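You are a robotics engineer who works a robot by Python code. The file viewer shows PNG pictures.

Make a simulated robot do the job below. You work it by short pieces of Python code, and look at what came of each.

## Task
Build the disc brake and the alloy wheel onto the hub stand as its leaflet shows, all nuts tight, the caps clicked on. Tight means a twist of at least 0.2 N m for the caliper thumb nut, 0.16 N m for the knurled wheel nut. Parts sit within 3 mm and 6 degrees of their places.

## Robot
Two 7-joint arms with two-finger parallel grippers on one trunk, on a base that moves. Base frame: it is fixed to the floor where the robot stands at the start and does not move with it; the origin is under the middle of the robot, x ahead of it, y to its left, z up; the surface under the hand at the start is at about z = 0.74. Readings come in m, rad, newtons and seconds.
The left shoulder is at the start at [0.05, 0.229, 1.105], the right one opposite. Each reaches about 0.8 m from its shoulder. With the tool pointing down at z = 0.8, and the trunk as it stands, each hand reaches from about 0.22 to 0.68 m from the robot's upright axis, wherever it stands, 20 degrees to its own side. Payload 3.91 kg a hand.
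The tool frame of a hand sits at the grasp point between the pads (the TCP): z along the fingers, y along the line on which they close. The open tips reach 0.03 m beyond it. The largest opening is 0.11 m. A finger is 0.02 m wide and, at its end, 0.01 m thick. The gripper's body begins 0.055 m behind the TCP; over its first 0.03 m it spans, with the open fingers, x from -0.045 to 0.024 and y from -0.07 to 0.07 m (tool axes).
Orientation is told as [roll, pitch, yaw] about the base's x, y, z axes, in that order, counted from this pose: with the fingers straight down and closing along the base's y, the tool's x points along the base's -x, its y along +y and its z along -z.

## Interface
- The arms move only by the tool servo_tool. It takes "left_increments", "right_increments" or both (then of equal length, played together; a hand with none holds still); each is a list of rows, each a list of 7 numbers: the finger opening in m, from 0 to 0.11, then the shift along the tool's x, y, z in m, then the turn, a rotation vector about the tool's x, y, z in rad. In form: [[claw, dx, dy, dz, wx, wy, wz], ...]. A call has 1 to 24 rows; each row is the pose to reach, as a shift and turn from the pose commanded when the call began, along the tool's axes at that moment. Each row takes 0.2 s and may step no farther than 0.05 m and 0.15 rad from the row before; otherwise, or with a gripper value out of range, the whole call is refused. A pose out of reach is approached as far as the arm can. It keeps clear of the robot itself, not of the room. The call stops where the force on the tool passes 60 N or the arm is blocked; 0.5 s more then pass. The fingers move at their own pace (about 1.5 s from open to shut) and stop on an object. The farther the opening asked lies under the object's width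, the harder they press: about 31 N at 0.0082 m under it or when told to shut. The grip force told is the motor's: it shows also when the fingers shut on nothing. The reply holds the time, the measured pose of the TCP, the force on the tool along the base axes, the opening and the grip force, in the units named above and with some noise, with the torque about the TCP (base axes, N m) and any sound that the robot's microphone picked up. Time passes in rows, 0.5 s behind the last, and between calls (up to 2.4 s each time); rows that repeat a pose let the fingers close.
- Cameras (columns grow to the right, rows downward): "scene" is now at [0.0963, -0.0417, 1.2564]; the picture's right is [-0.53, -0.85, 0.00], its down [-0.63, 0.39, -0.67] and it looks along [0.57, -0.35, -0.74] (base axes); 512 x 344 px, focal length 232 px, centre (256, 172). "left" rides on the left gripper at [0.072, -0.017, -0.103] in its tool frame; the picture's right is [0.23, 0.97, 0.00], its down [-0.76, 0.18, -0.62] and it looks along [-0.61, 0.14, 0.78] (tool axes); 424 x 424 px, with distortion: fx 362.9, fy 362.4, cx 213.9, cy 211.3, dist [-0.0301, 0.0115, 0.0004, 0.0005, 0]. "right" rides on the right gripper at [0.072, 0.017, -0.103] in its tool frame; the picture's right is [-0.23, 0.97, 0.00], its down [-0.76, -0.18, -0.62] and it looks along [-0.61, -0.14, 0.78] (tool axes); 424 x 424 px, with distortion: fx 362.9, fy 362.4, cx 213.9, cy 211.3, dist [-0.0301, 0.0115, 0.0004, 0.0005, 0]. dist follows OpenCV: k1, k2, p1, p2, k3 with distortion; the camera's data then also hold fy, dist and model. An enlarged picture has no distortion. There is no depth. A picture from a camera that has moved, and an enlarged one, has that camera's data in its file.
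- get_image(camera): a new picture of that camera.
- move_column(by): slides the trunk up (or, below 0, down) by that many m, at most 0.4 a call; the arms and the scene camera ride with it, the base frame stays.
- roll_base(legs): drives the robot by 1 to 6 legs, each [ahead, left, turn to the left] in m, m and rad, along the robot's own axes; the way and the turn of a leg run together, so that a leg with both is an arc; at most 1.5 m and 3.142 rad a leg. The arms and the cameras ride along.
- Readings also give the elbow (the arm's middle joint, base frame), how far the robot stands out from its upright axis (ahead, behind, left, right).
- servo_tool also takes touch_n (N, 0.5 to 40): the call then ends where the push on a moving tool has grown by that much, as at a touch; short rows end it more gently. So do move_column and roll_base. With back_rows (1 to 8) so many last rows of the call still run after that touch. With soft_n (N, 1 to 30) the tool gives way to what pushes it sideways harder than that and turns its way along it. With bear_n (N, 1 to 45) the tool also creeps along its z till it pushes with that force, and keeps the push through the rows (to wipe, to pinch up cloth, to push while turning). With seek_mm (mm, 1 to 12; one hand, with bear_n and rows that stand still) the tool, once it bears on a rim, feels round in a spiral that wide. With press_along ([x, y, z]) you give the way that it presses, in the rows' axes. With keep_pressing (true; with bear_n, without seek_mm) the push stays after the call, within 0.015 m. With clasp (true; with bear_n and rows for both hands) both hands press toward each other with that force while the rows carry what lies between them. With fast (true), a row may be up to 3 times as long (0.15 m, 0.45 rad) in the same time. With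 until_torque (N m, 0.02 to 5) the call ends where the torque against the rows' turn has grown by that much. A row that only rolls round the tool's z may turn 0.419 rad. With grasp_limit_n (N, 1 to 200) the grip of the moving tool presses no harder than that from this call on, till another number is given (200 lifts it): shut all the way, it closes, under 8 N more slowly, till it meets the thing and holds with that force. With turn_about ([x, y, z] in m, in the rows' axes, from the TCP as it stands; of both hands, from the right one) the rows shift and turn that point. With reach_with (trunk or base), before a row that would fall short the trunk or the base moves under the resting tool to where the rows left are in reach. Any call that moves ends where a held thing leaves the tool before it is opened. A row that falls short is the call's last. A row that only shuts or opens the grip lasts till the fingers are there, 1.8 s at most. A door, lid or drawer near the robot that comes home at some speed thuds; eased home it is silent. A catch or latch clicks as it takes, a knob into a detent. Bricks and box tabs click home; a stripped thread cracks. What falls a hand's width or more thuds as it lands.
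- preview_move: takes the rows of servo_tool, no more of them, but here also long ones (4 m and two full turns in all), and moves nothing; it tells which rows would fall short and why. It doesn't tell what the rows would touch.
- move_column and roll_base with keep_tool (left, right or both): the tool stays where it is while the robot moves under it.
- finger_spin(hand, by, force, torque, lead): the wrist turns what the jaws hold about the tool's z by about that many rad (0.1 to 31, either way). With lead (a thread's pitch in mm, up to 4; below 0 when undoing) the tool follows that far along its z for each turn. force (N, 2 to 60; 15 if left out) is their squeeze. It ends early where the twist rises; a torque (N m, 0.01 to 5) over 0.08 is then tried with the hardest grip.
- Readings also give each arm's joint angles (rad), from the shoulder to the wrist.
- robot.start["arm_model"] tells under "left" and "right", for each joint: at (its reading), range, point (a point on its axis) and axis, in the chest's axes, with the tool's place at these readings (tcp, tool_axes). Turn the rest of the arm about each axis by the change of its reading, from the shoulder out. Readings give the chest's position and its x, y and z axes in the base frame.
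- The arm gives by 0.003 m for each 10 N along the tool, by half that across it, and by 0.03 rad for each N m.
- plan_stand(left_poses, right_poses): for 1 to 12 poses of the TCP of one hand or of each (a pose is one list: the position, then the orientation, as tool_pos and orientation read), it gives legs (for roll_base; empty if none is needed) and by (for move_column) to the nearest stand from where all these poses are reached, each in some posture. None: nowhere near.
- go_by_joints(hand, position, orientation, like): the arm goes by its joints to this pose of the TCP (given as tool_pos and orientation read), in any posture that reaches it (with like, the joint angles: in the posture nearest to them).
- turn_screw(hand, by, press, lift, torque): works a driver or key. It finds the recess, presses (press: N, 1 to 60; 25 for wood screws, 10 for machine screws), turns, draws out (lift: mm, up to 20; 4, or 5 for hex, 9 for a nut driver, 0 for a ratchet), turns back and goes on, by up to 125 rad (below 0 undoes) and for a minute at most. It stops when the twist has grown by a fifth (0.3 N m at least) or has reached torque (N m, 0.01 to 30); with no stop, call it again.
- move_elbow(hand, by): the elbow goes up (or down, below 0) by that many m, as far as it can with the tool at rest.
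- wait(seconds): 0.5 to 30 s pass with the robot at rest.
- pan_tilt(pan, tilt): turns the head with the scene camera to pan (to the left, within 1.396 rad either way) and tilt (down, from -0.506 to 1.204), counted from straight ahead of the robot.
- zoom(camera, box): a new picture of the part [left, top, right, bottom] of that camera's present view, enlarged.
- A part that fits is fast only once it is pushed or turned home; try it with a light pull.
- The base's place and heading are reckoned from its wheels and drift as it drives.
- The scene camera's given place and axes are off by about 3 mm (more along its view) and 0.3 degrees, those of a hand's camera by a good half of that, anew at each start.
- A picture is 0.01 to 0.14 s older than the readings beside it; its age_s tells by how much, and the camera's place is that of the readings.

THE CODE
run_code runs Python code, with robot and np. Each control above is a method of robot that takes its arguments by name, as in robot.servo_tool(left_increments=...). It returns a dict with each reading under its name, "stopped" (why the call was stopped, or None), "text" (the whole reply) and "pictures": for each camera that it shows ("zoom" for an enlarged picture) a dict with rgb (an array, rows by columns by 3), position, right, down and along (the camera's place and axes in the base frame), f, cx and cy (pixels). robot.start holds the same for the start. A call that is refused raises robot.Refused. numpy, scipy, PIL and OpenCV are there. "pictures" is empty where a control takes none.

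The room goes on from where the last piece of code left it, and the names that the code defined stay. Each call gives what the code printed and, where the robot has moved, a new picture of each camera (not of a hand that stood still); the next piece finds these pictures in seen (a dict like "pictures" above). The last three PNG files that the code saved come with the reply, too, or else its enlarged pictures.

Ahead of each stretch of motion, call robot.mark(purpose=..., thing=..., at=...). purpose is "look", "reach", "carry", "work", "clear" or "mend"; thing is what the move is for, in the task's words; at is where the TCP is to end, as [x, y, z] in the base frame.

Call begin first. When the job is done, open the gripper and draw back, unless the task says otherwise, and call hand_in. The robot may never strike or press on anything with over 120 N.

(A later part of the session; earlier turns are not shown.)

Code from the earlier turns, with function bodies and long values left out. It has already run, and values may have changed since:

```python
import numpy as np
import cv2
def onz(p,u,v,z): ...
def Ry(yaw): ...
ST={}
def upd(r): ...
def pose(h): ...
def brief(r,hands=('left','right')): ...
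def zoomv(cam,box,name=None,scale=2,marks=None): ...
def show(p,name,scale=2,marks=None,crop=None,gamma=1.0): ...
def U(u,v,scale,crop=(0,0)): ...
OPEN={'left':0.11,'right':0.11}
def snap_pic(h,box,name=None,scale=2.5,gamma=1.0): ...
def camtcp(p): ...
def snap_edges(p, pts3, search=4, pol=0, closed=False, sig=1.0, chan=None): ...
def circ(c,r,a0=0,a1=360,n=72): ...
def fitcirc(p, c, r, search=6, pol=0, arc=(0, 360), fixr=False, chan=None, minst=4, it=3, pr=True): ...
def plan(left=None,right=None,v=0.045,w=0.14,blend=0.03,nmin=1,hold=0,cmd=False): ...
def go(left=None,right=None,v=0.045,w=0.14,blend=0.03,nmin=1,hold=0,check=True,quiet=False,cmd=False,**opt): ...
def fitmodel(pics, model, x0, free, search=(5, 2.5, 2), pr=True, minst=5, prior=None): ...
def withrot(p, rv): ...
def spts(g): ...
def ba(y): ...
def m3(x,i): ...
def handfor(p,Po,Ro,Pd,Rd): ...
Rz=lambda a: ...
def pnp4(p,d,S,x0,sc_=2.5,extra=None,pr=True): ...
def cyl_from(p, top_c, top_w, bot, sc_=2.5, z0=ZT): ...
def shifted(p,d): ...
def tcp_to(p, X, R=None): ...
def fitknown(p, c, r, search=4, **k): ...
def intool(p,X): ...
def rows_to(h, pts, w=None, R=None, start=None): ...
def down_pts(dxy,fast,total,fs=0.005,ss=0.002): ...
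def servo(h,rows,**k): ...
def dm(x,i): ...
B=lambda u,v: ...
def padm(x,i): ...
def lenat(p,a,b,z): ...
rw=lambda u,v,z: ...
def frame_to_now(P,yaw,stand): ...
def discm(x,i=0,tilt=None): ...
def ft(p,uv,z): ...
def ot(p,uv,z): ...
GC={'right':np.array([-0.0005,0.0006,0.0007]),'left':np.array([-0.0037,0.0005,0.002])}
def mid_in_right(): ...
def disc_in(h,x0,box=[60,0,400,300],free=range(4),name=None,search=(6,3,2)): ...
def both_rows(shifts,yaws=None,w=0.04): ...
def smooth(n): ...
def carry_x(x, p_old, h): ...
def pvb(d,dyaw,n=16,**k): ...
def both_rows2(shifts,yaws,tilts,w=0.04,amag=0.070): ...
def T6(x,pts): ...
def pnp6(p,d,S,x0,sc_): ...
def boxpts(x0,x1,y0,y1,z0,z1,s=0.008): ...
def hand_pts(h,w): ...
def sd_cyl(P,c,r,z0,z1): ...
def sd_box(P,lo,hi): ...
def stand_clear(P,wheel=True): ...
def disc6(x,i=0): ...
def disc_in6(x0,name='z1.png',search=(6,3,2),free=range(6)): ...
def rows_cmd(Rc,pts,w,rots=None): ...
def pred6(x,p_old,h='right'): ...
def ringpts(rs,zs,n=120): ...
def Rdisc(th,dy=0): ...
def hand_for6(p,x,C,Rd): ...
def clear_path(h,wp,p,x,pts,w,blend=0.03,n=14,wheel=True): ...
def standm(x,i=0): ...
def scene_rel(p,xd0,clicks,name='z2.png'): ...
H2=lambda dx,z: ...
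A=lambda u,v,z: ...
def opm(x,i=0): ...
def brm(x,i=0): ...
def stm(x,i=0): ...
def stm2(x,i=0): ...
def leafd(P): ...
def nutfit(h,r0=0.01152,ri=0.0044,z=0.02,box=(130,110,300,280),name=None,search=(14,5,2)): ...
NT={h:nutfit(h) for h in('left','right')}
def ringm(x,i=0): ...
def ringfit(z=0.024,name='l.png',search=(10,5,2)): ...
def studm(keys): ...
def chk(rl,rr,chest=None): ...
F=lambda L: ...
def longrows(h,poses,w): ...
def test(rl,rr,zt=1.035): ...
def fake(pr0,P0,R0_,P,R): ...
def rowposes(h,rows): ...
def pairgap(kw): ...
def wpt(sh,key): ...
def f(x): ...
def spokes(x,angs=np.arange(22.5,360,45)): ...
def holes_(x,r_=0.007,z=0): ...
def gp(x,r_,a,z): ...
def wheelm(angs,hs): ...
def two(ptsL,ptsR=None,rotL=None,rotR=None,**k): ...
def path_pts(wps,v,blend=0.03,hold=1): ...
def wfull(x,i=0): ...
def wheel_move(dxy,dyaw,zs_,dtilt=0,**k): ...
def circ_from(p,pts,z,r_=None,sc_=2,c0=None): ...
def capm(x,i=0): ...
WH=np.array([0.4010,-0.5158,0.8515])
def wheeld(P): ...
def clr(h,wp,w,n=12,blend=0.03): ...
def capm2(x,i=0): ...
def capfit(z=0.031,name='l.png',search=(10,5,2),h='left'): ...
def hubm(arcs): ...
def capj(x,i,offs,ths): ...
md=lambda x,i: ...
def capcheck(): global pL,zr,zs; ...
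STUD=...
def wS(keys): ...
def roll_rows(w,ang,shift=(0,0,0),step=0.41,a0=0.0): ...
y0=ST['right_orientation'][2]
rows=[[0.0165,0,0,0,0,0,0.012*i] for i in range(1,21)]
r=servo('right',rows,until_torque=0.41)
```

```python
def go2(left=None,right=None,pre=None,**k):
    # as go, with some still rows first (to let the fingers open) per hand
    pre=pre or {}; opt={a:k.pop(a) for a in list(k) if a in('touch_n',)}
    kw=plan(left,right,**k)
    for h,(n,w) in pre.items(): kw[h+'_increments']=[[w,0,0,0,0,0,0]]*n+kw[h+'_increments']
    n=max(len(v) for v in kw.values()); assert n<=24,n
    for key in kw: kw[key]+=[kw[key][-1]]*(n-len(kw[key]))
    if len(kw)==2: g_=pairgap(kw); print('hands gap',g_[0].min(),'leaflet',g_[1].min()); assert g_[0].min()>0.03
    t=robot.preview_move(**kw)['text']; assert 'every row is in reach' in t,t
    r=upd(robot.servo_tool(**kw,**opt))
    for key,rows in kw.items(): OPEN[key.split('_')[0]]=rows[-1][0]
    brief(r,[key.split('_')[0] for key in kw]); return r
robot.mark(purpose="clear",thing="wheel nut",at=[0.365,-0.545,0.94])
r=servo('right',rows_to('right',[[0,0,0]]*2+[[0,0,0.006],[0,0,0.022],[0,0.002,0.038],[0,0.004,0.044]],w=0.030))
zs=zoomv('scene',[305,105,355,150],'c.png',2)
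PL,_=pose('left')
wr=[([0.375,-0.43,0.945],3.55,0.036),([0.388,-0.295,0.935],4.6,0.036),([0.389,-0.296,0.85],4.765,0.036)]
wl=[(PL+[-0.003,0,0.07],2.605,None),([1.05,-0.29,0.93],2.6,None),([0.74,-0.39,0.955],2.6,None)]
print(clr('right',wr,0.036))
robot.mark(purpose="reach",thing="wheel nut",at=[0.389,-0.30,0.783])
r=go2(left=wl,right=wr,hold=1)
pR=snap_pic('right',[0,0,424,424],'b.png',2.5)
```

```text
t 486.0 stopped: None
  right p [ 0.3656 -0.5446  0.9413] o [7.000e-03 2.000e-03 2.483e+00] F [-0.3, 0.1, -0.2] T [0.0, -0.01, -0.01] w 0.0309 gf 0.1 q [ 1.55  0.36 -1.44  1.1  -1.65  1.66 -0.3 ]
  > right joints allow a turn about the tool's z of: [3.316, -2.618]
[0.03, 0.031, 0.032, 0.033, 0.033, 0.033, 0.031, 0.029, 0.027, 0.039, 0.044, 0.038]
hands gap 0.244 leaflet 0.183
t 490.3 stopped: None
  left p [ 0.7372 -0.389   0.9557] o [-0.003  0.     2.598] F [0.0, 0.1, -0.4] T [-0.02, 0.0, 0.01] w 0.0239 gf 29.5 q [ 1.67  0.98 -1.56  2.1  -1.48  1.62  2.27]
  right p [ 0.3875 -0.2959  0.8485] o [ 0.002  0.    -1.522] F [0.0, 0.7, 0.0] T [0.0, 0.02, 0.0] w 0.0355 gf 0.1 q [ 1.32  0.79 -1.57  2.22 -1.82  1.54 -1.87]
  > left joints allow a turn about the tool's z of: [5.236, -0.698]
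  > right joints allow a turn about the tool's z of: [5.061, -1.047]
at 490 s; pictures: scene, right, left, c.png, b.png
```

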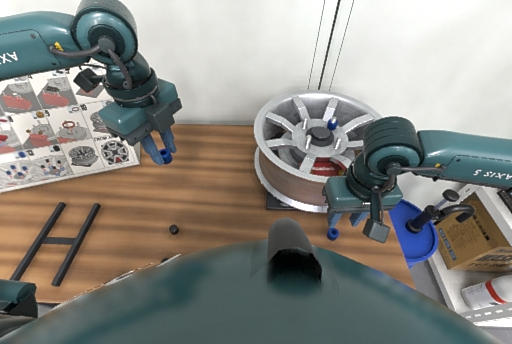

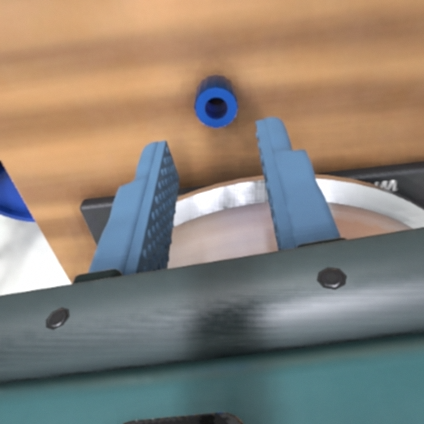

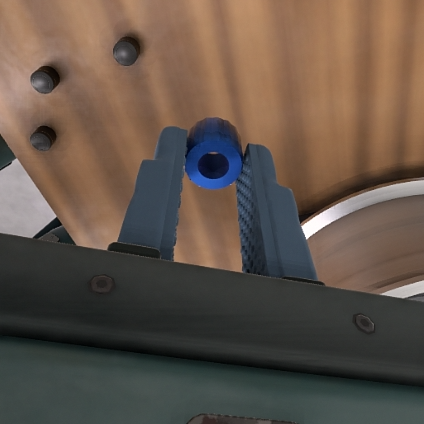

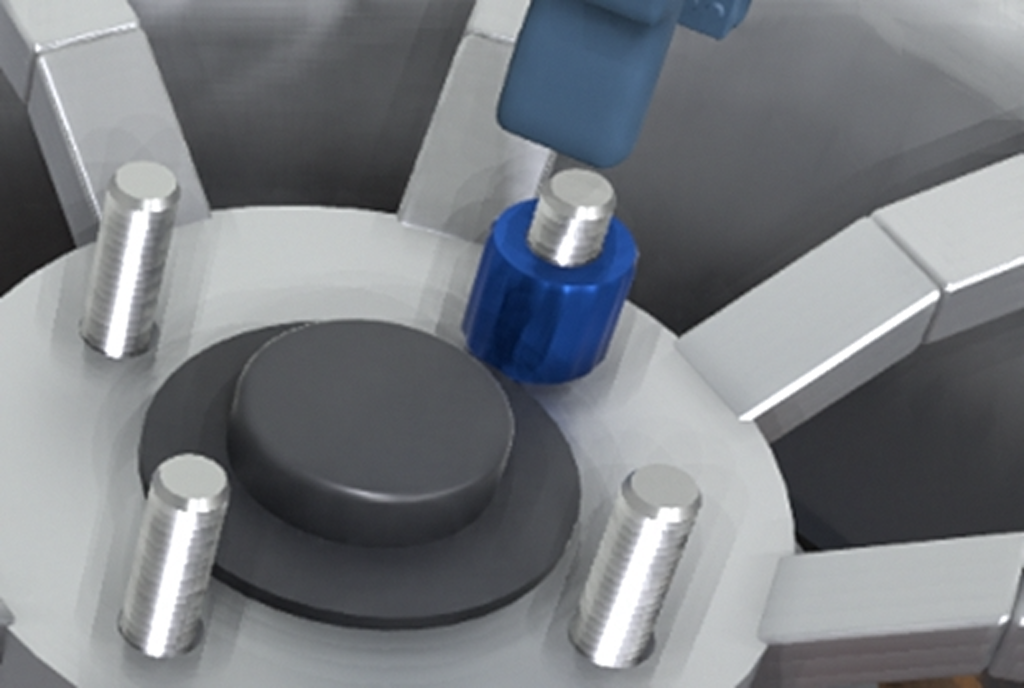

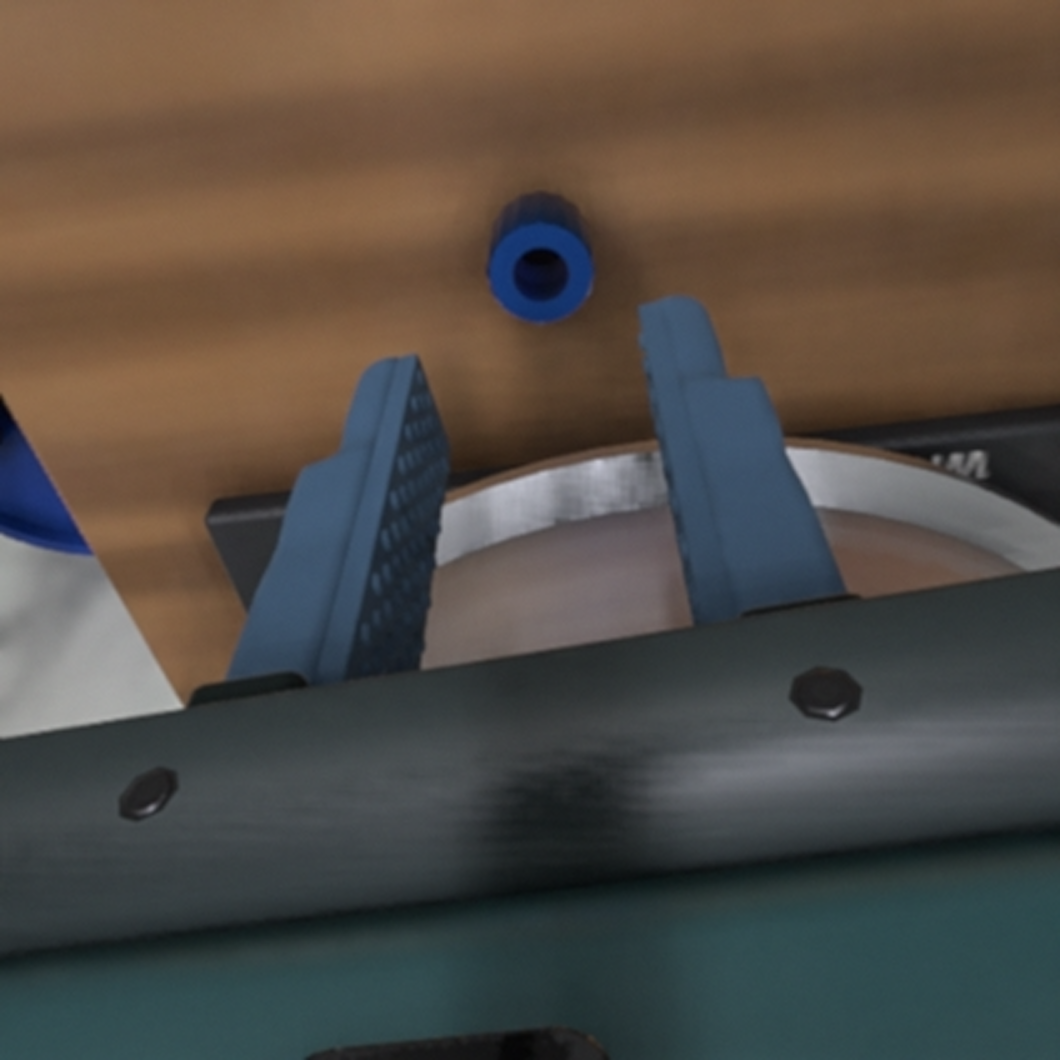

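```python
pRz=snap_pic('right',[166,55,266,155]); c=onz(pR,*U(541,274,2.5),0.759); cR_,rn=fitcirc(pRz,c,0.0115,search=8)
Rn=Ry(-1.516); TR=tcp_to(pRz,np.r_[cR_[:2]+[0,0.0008],0.7818],Rn)
print(TR,'rim clearance',wheeld(TR+hand_pts('right',0.036)@Rn.T)+0.001)
P0,R0=pose('right'); d=TR-P0
zz=list(np.arange(0.005,-d[2]-0.004,0.005))+[-d[2]-0.002,-d[2]]
pts=[[d[0]*min(1,(i+1)/3),d[1]*min(1,(i+1)/3),-z] for i,z in enumerate(zz)]
r=servo('right',rows_to('right',pts,R=Rn),touch_n=3)
o=nutfit('right',r0=0.01147,ri=0.0063,z=0.022)
zs=zoomv('scene',[300,170,400,250],'c.png',2)
```

```text
circle [ 0.3905 -0.301   0.759 ] d 0.0228 n 72 mad 0.03mm
[ 0.38742372 -0.29995212  0.78503379] rim clearance 0.005277683177052877
t 493.4 stopped: None
  right p [ 0.3882 -0.2996  0.7867] o [ 2.000e-03  1.000e-03 -1.514e+00] F [-0.2, -0.5, -0.1] T [0.02, -0.01, -0.01] w 0.0355 gf 0.0 q [ 1.21  0.77 -1.65  2.14 -1.97  1.43 -1.92]
  > right joints allow a turn about the tool's z of: [5.236, -1.222]
fit n 115 mad px 0.27 [ 0.3898 -0.3011  0.7597]
right nut top from GC [-0.0022 -0.      0.0256]
at 493 s; pictures: scene, right, r.png, c.png
```

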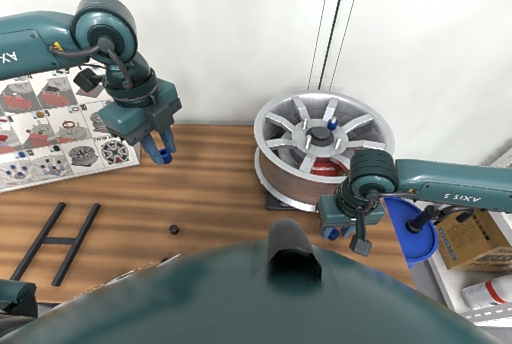

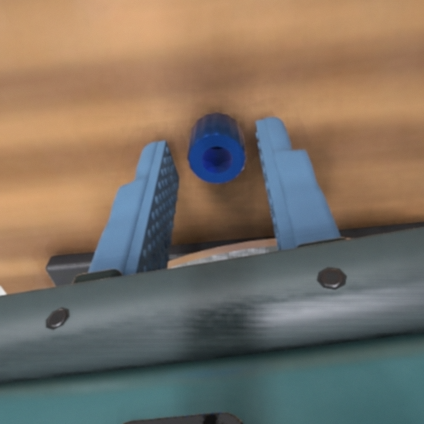

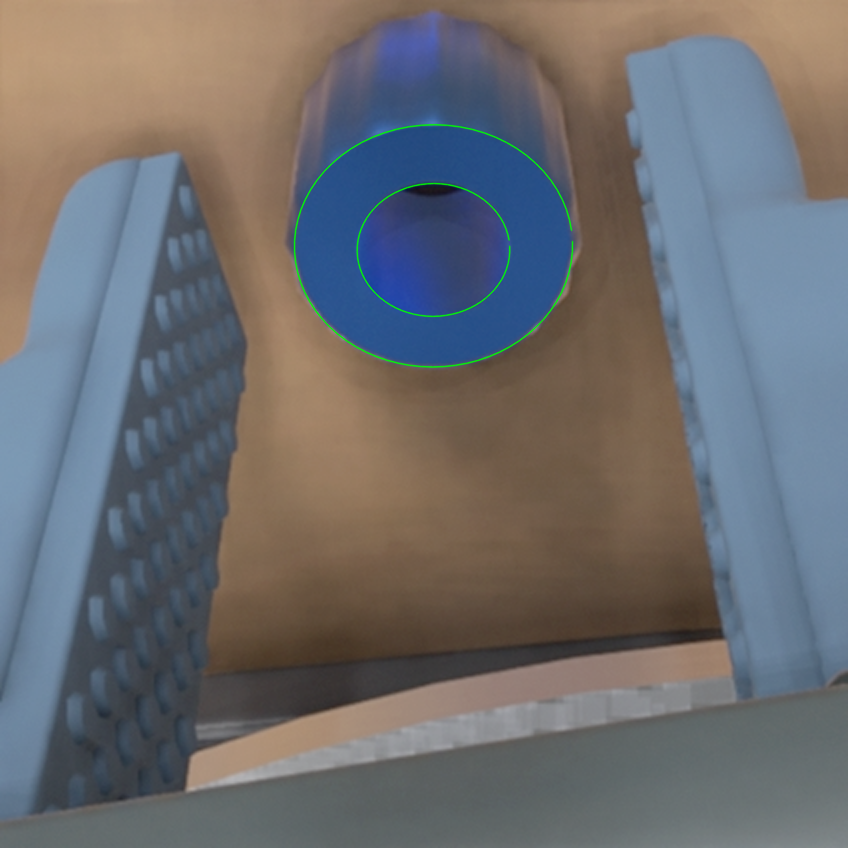

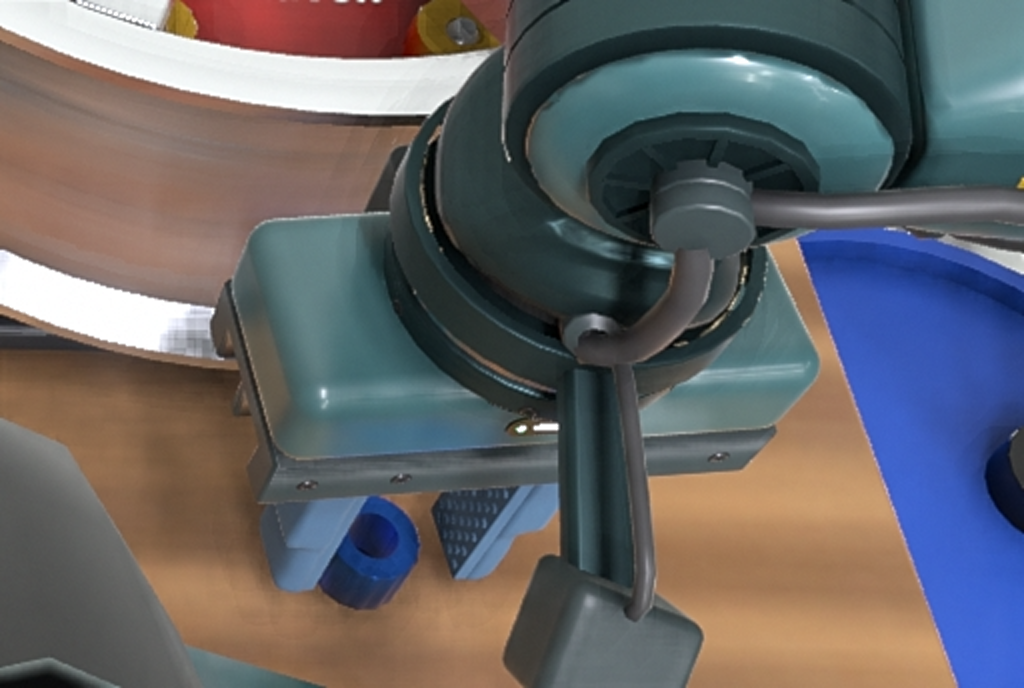

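```python
r=servo('right',[[0.036,-0.0014,0,0.003,0,0,0]]+[[0.0165,-0.0014,0,0.003,0,0,0]]*4)
NT['right']=nutfit('right',r0=0.01147,ri=0.0063,z=0.022)
```

```text
t 495.3 stopped: None
  right p [ 0.3889 -0.3012  0.7826] o [ 2.000e-03  1.000e-03 -1.514e+00] F [-1.0, 0.2, -0.4] T [0.0, -0.02, -0.02] w 0.0235 gf 24.1 q [ 1.2   0.77 -1.66  2.12 -1.98  1.43 -1.92]
  > right joints allow a turn about the tool's z of: [5.236, -1.222]
fit n 125 mad px 0.52 [ 0.3907 -0.3015  0.7583]
right nut top from GC [-0.0004 -0.0002  0.0215]
at 495 s; pictures: scene, right, r.png
```

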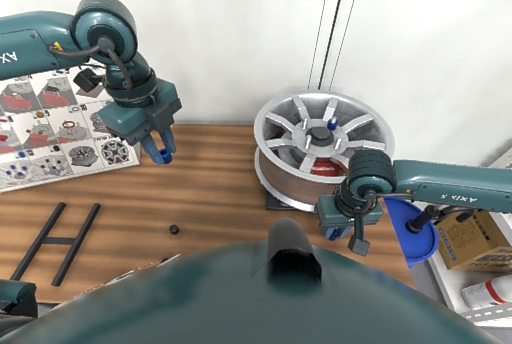

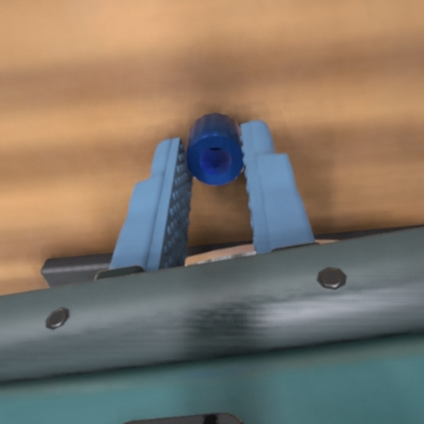

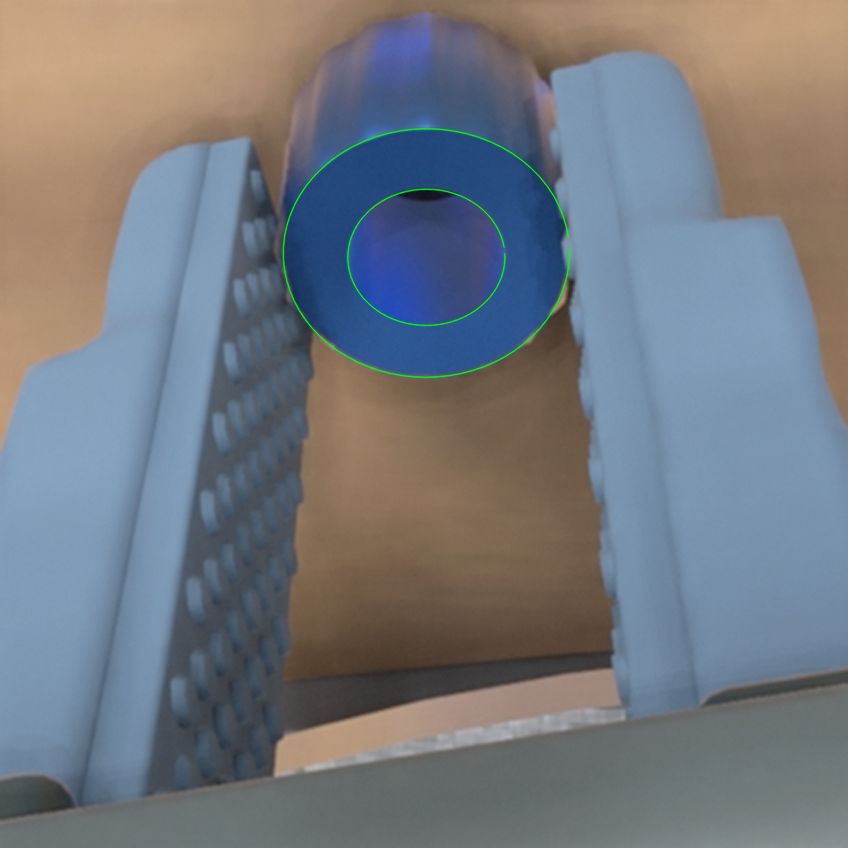

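```python
PR,_=pose('right')
wr=[(PR+[0,0.008,0.03],None,None),(PR+[-0.02,0.012,0.13],None,None),([0.25,-0.32,0.955],-1.5,None)]
wl=[([0.62,-0.43,0.965],2.9,None),(STUD['++']+[0,0,0.08],3.15,None)]
print(clr('right',wr,0.024,blend=0.015))
robot.mark(purpose="carry",thing="wheel nut",at=[float(STUD['++'][0]),float(STUD['++'][1]),0.9])
r=go2(left=wl,right=wr,hold=1,blend=0.015,v=0.035)
NT['left']=nutfit('left',r0=0.01152,ri=0.0064,z=0.022)
pL=snap_pic('left',[0,0,424,424],'b.png',2.5); pz=snap_pic('left',[185,65,245,125],'a.png',2)
```

```text
[0.003, 0.009, 0.02, 0.041, 0.049, 0.051, 0.05, 0.049, 0.052, 0.057, 0.065, 0.075]
hands gap 0.109 leaflet 0.242
t 498.0 stopped: None
  left p [ 0.4401 -0.4828  0.9657] o [ 1.000e-03  3.000e-03 -3.127e+00] F [-0.6, -0.9, -0.2] T [0.02, 0.0, 0.0] w 0.0239 gf 28.8 q [ 1.66 -0.07 -1.57  1.02 -1.49  1.62  2.79]
  right p [ 0.2504 -0.3173  0.9551] o [-0.002  0.002 -1.505] F [-0.4, -0.3, 0.3] T [0.01, -0.01, -0.01] w 0.0235 gf 24.1 q [ 1.48  1.18 -1.35  2.14 -1.52  1.71 -2.37]
  > left joints allow a turn about the tool's z of: [5.76, -0.175]
  > right joints allow a turn about the tool's z of: [5.236, -0.524]
fit n 121 mad px 0.21 [ 0.4393 -0.4832  0.9418]
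left nut top from GC [ 0.0001 -0.0005  0.0218]
at 498 s; pictures: scene, right, left, l.png, b.png, a.png
```

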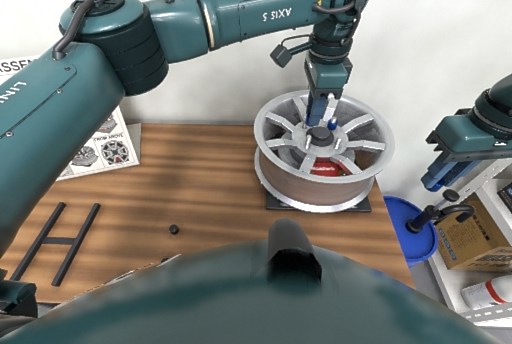

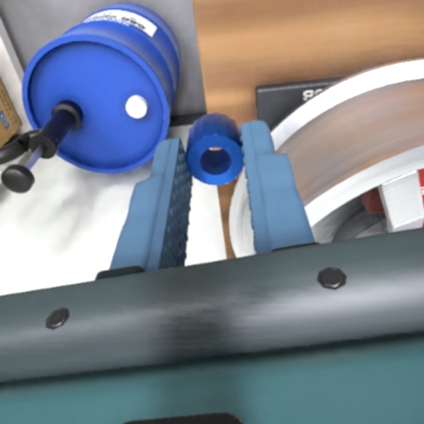

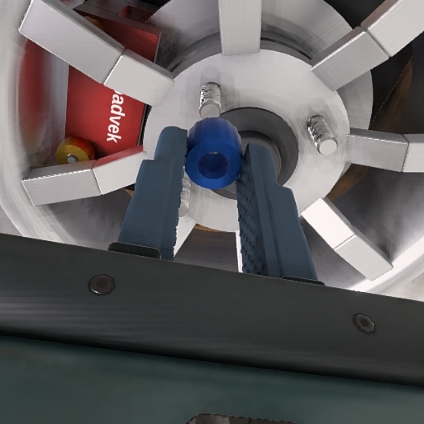

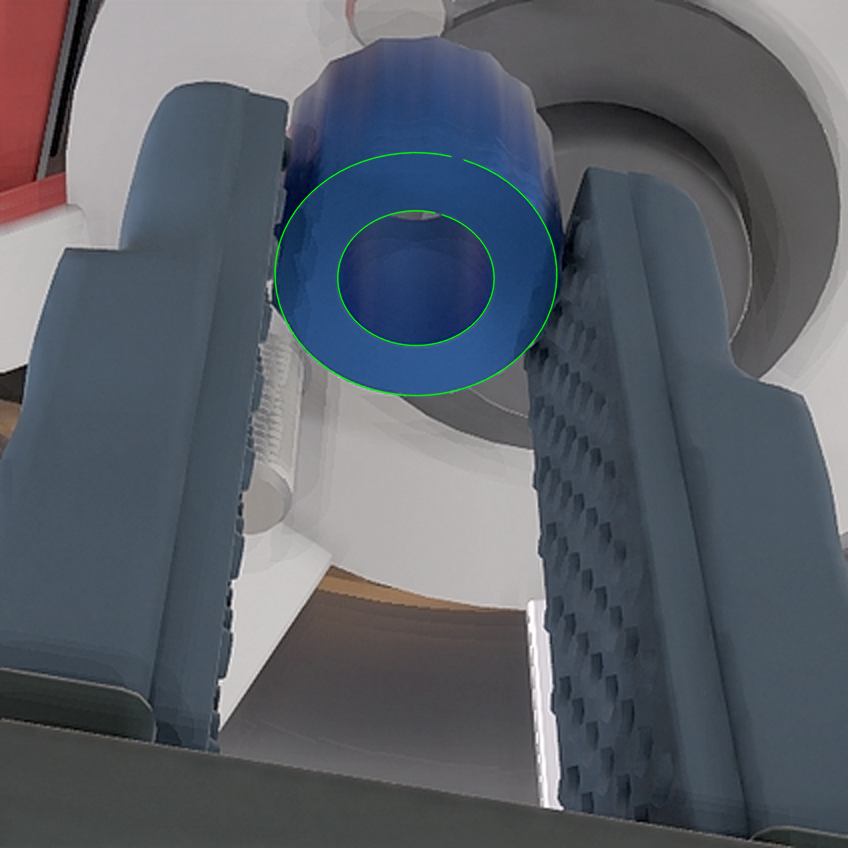

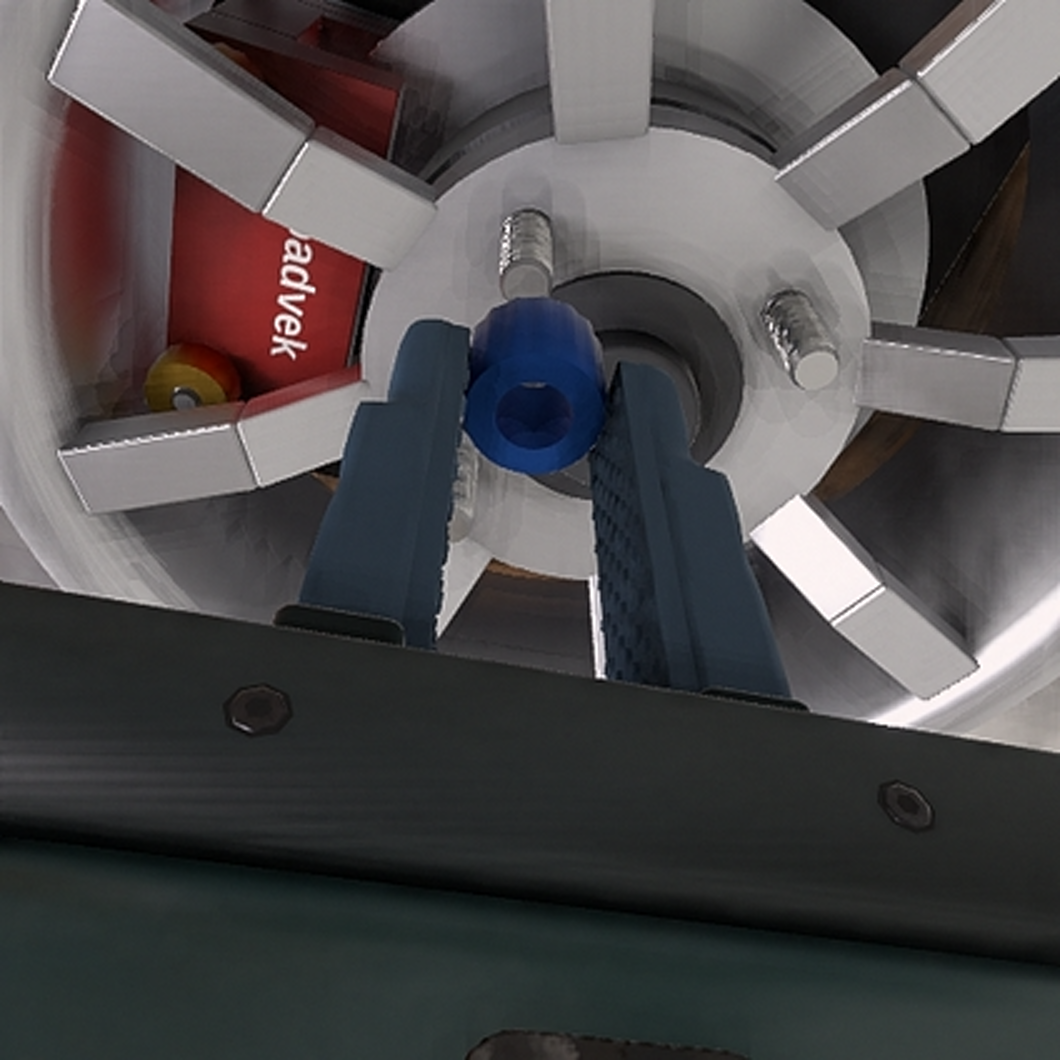

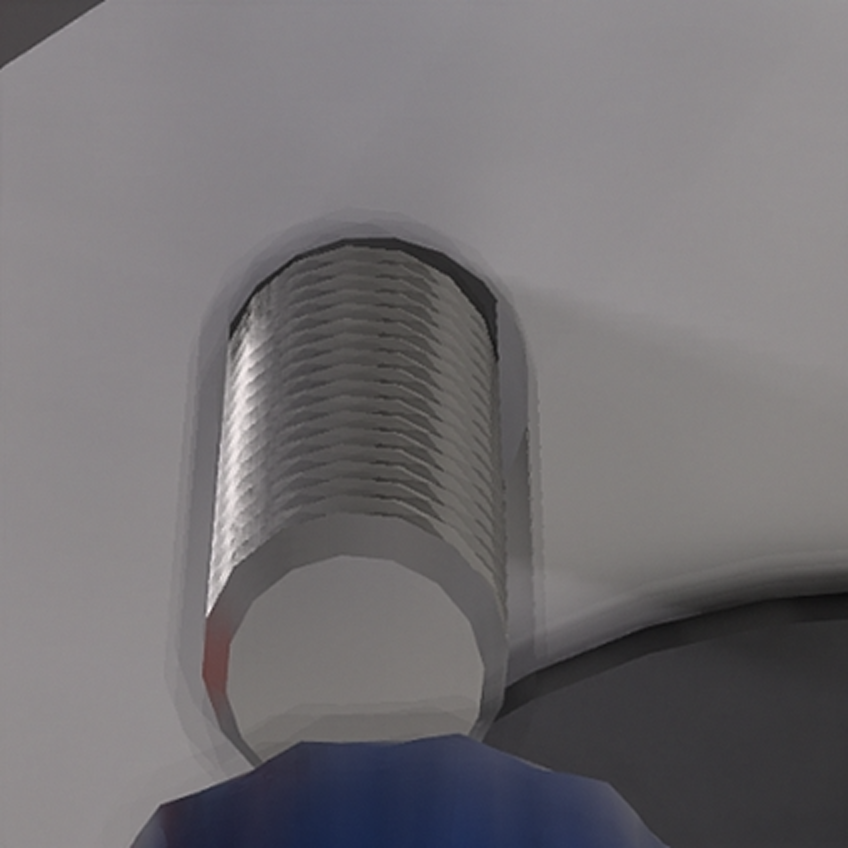

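```python
cw={('r',22.5,1):(556,143),('r',22.5,-1):(648,135),('r',-22.5,1):(775,179),('r',-22.5,-1):(835,230),('k',-22.5,1):(915,79),('k',-22.5,-1):(970,143),('r',-67.5,1):(862,340),('r',-67.5,-1):(855,405),('k',-67.5,1):(1016,360),('k',-67.5,-1):(1002,431),('r',-112.5,1):(802,494),('r',-112.5,-1):(750,535),('k',-112.5,1):(884,588),('k',-112.5,-1):(832,623),('e',-112.5,1):(979,664),('e',-112.5,-1):(925,698),('r',67.5,-1):(437,205),('r',67.5,1):(385,270),('k',67.5,-1):(309,140),('k',67.5,1):(262,212),('k',112.5,-1):(237,423),('k',112.5,1):(256,486),('e',112.5,-1):(59,453),('e',112.5,1):(92,514)}
xh=pnp4(pL,cw,wS(cw),np.r_[WH,-0.055])
zt=xh[2]+0.032; sA=onz(pz,*U(356,679,2),zt); sB=onz(pL,*U(816,371,2.5),zt); offB=sA-sB
nut=camtcp(pL)+pL['R']@(NT['left']+[0,0,0.02]); d=sA-nut; print(d,np.linalg.norm(offB))
PL,_=pose('left')
r=go(left=[(PL+[d[0],d[1],-0.012],None,None),(PL+d+[0,0,0.004],None,None)],v=0.012,blend=0.01,hold=1)
pL2=snap_pic('left',[0,0,424,424],'b.png',2.5)
zs=zoomv('scene',[285,100,335,160],'c.png',2)
```

```text
[ 0.398  -0.5161  0.8505 -0.0554] rms 0.78
[-0.00329508  0.00105156 -0.03935427] 0.07069236176958028
t 499.4 stopped: None
  left p [ 0.4352 -0.4837  0.9284] o [ 1.000e-03  3.000e-03 -3.127e+00] F [-0.2, -0.1, -0.2] T [0.03, 0.0, 0.01] w 0.0239 gf 29.4 q [ 1.61 -0.08 -1.6   1.   -1.52  1.56  2.79]
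  > left joints allow a turn about the tool's z of: [5.76, -0.175]
at 499 s; pictures: scene, left, b.png, c.png
```

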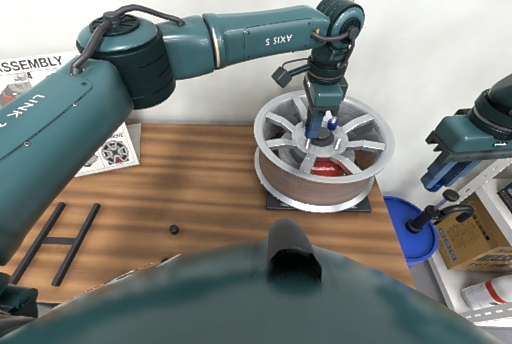

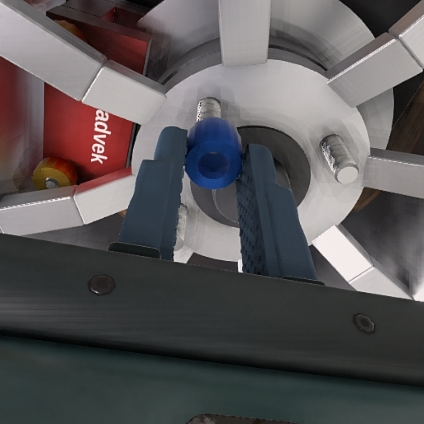

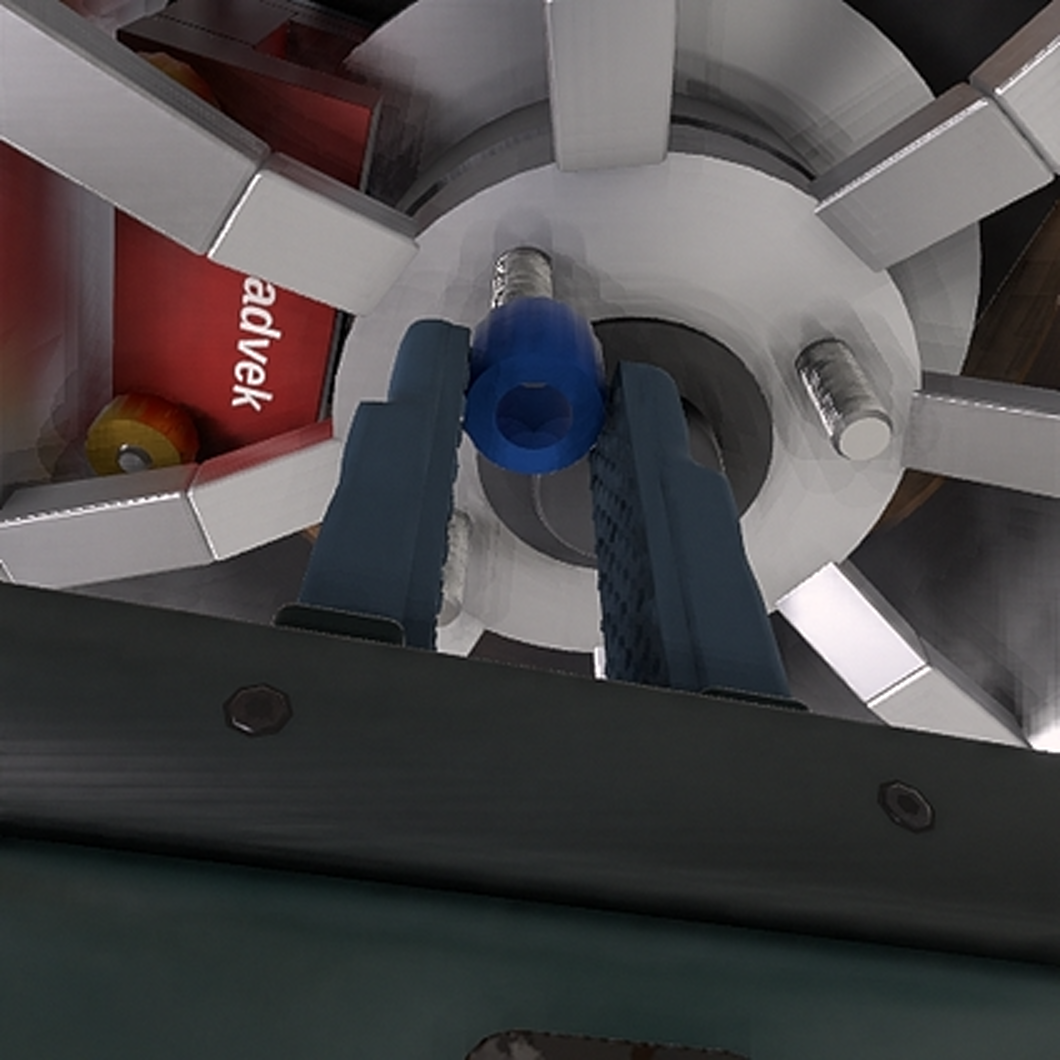

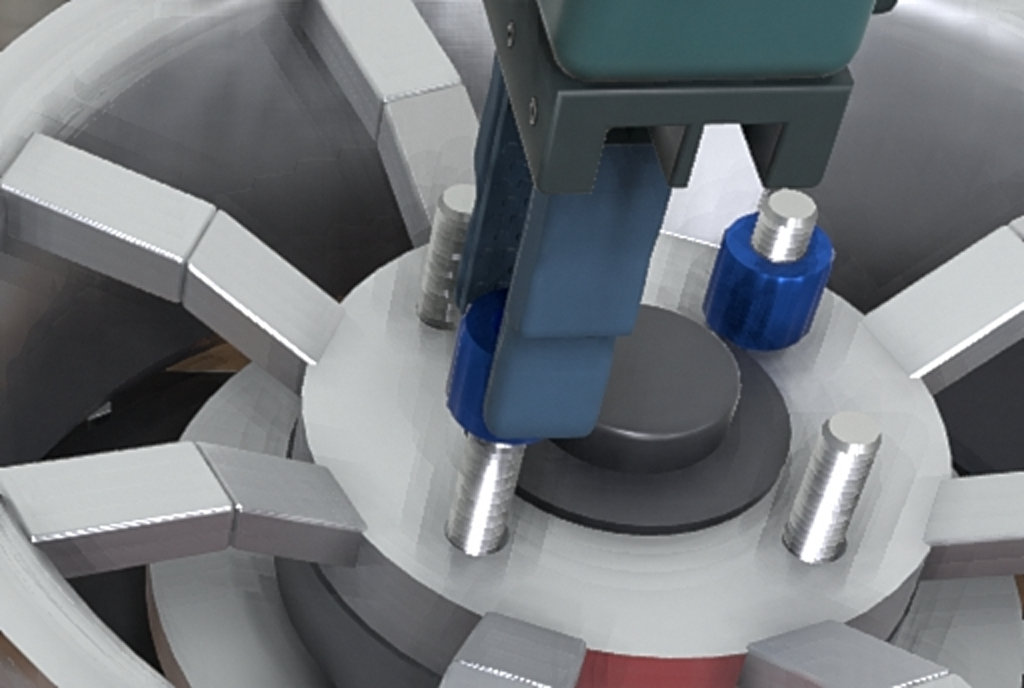

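```python
cw2={('r',22.5,1):(559,171),('r',22.5,-1):(665,161),('r',-22.5,1):(815,213),('r',-22.5,-1):(880,271),('k',-22.5,1):(988,97),('k',-22.5,-1):(1052,175),('r',-67.5,1):(915,393),('r',-67.5,-1):(903,469),('r',-112.5,1):(834,562),('r',-112.5,-1):(775,608),('k',-112.5,1):(928,666),('k',-112.5,-1):(868,705),('r',67.5,-1):(418,243),('r',67.5,1):(358,319),('k',67.5,-1):(263,168),('k',67.5,1):(207,256),('k',112.5,-1):(187,492),('k',112.5,1):(215,560)}
xh_2=pnp4(pL2,cw2,wS(cw2),xh)
nut2=camtcp(pL2)+pL2['R']@(NT['left']+[0,0,0.02])
print(sA+(xh_2-xh)[:3]-nut2, onz(pL2,*U(864,439,2.5),xh_2[2]+0.032)+offB-nut2)
```

```text
[ 0.3967 -0.5161  0.8502 -0.0564] rms 0.87
[ 0.00103425  0.00290633 -0.00253865] [ 0.00134487  0.00292359 -0.00253865]
at 499 s; pictures: none, as the robot has not moved
```

```python
def track(pa,pb,uvs,sc_=2.5,half=9,rad=14):
    # follow clicked corners from picture pa to pb by template matching
    A=cv2.cvtColor(np.ascontiguousarray(pa['rgb']),cv2.COLOR_RGB2GRAY).astype(np.float32); B=cv2.cvtColor(np.ascontiguousarray(pb['rgb']),cv2.COLOR_RGB2GRAY).astype(np.float32); out={}
    for k,uv in uvs.items():
        u,v=U(*uv,sc_); T=cv2.getRectSubPix(A,(2*half+1,)*2,(float(u),float(v))); Sx=cv2.getRectSubPix(B,(2*(half+rad)+1,)*2,(float(u),float(v)))
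        T=cv2.resize(T,None,fx=4,fy=4,interpolation=cv2.INTER_CUBIC); Sx=cv2.resize(Sx,None,fx=4,fy=4,interpolation=cv2.INTER_CUBIC)
        m=cv2.matchTemplate(Sx,T,cv2.TM_CCOEFF_NORMED); _,mx,_,loc=cv2.minMaxLoc(m)
        if mx>0.9: out[k]=(uv[0]+(loc[0]/4-rad)*sc_,uv[1]+(loc[1]/4-rad)*sc_)
    return out
r=servo('left',rows_to('left',[[0.001,0.0026,0]]*2))
pL3=snap_pic('left',[0,0,424,424],'b.png',2)
cw3=track(pL2,pL3,cw2); xh_3=pnp4(pL3,cw3,wS(cw3),xh); xh_2b=pnp4(pL2,{k:cw2[k] for k in cw3},wS(cw3),xh)
nut3=camtcp(pL3)+pL3['R']@(NT['left']+[0,0,0.02]); d=sA+(xh_2-xh)[:3]+(xh_3-xh_2b)[:3]-nut3; print(len(cw3),d)
```

```text
t 499.8 stopped: None
  left p [ 0.4367 -0.4809  0.9287] o [ 1.000e-03  3.000e-03 -3.127e+00] F [-0.4, 0.3, -1.0] T [0.05, -0.04, 0.0] w 0.0239 gf 29.0 q [ 1.61 -0.08 -1.6   1.02 -1.52  1.56  2.8 ]
  > left joints allow a turn about the tool's z of: [5.76, -0.175]
[ 0.3961 -0.5167  0.8487 -0.0568] rms 1.75
[ 0.3967 -0.5161  0.8501 -0.0562] rms 0.88
17 [-0.00054521 -0.00059986 -0.0029386 ]
at 500 s; pictures: scene, left, b.png
```

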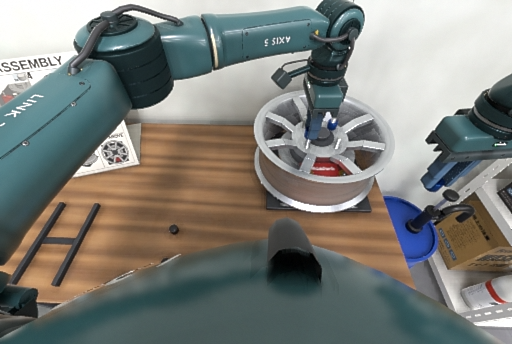

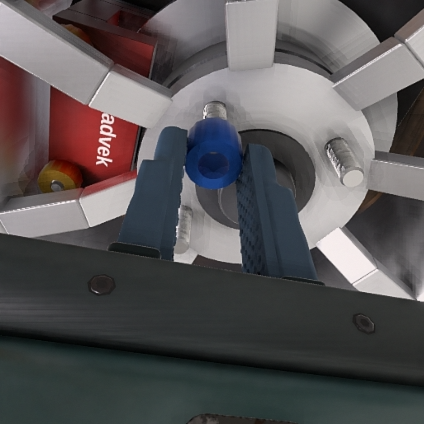

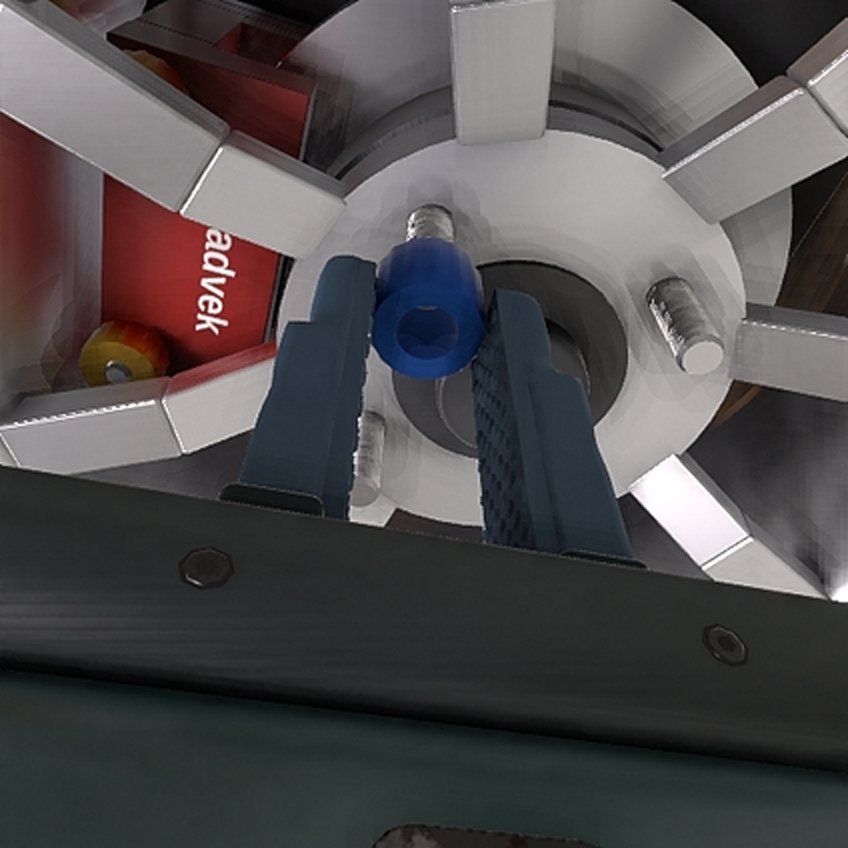

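```python
print(onz(pL3,*U(703,357,2),xh_2[2]+0.032)+offB-nut3)
P1,R1=pose('left')
zz=[0.001,0.0025,0.004,0.006,0.009,0.012,0.015,0.018,0.021,0.024,0.026,0.0275,0.029,0.0305,0.032,0.0335,0.035]
r=servo('left',rows_to('left',[[-0.0002,-0.0003,-z] for z in zz]),touch_n=5)
print(np.array(r['left_tool_pos'])-P1)
def nutfit2(h,z=0.022,name=None,search=(12,5,2)):
    # nut top and stud tip, both on the same axis
    r0,ri=(0.01152,0.0064) if h=='left' else (0.01147,0.0063)
    pz=snap_pic(h,(130,110,300,280)); c=camtcp(pz)+pz['R']@(GC[h]+[0,0,z]); th=np.degrees(np.arctan2(*(np.array(pz['position'])-c)[[1,0]]))
    md=lambda x,i=0:[(circ(x[:3],r0,th-140,th+140,n=60),False,0),(circ(x[:3],ri,th-60,th+60,n=16),False,0)]
    x=fitmodel([pz],md,c,[0,1,2],search=search,pr=False); o=intool(pz,x)
    best=max(np.arange(0.003,0.0145,0.0002),key=lambda hh:np.mean(snap_edges(pz,circ(x+[0,0,hh],0.005,n=40),1,0,True)[2]))
    print(h,'nut top from GC',(o-GC[h]).round(4),'stud stands out %.4f'%best)
    show(pz,name or h[0]+'.png',2,marks=[m[0] for m in md(x)]+[circ(x+[0,0,best],0.005)],gamma=0.7); return o-GC[h],best
o,hh=nutfit2('left')
```

```text
[ 0.00095686 -0.0003715  -0.00153865]
t 503.4 stopped: stopped in row 15 (left hand): the force on the tool changed by as much as was asked; the commanded pose now lies on the row's line, as far along as the tool got
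  left p [ 0.4363 -0.4822  0.8997] o [-1.000e-03  3.000e-03 -3.127e+00] F [0.3, 0.5, 0.5] T [0.01, 0.03, 0.02] w 0.0239 gf 28.7 q [ 1.56 -0.08 -1.63  1.02 -1.55  1.52  2.8 ]
  > left joints allow a turn about the tool's z of: [5.76, -0.175]
  > stopped in row 15 (left hand): the force on the tool changed by as much as was asked; the commanded pose now lies on the row's line, as far along as the tool got
[-0.0004 -0.0013 -0.029 ]
left nut top from GC [ 0.0003 -0.0003  0.0214] stud stands out 0.0062
at 503 s; pictures: scene, left, l.png
```

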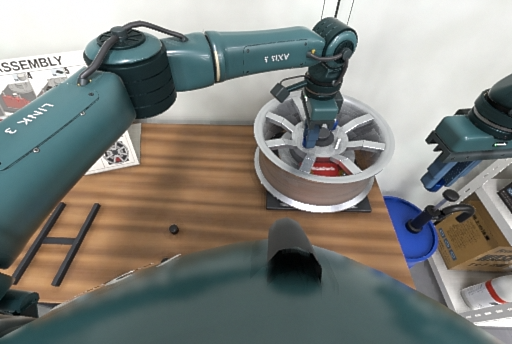

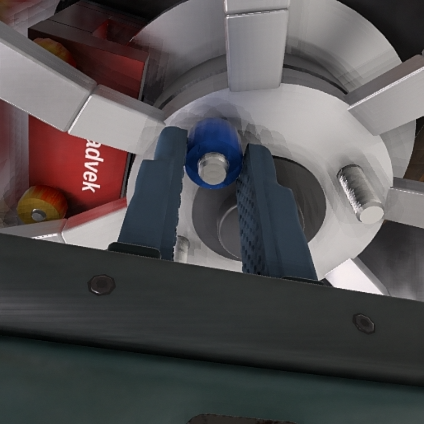

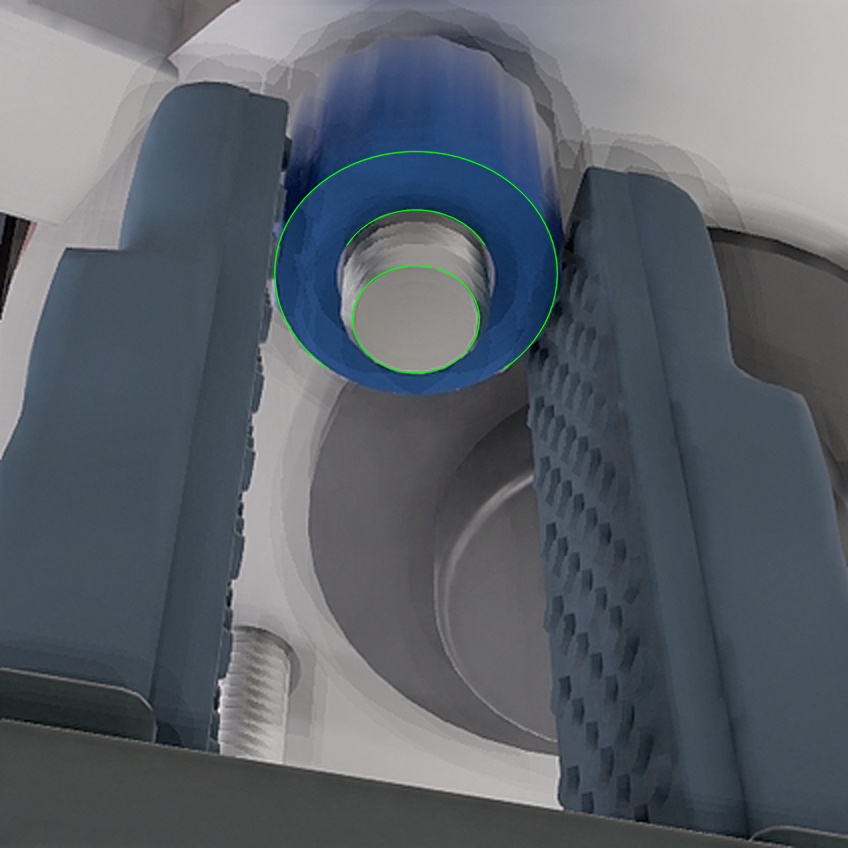

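```python
def stroke(h,ang,close=False,dz=0.0008,xy=(0,0)):
    sh=(xy[0],xy[1],dz); rows=[[0.0165]+list(sh)+[0,0,0]]*(3 if close else 1)+roll_rows(0.0165,ang,sh)
    y0=ST[h+'_joint angles'][6]; r=servo(h,rows,until_torque=0.2); print('   turned',round(abs(r[h+'_joint angles'][6]-y0),2)); return r
def back(h,ang):
    return servo(h,[[0.030,0,0,0,0,0,0]]*2+roll_rows(0.030,-ang))
robot.mark(purpose="work",thing="wheel nut",at=[0.4363,-0.4822,0.896])
r=stroke('left',5.5)
o,hh=nutfit2('left',name='a.png')
if not r['stopped']:
    r=back('left',5.5); o,hh=nutfit2('left',name='b.png')
```

```text
t 507.1 stopped: None
  left p [ 0.4373 -0.4804  0.899 ] o [ 0.003  0.004 -2.349] F [0.8, -0.6, -2.9] T [0.02, 0.02, 0.03] w 0.0236 gf 28.7 q [ 1.55 -0.08 -1.62  1.01 -1.56  1.52 -2.71]
  > left joints allow a turn about the tool's z of: [0.175, -5.585]
   turned 5.51
left nut top from GC [ 0.0006 -0.0002  0.0214] stud stands out 0.0078
t 511.0 stopped: None
  left p [ 0.4358 -0.481   0.8986] o [ 3.000e-03  2.000e-03 -3.129e+00] F [-0.5, -0.9, 0.2] T [-0.01, 0.02, 0.01] w 0.0299 gf 0.1 q [ 1.57 -0.08 -1.64  1.02 -1.54  1.51  2.8 ]
  > left joints allow a turn about the tool's z of: [5.76, -0.175]
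left nut top from GC [-0.0014  0.0005  0.0253] stud stands out 0.0066
at 511 s; pictures: scene, left, a.png, b.png
```

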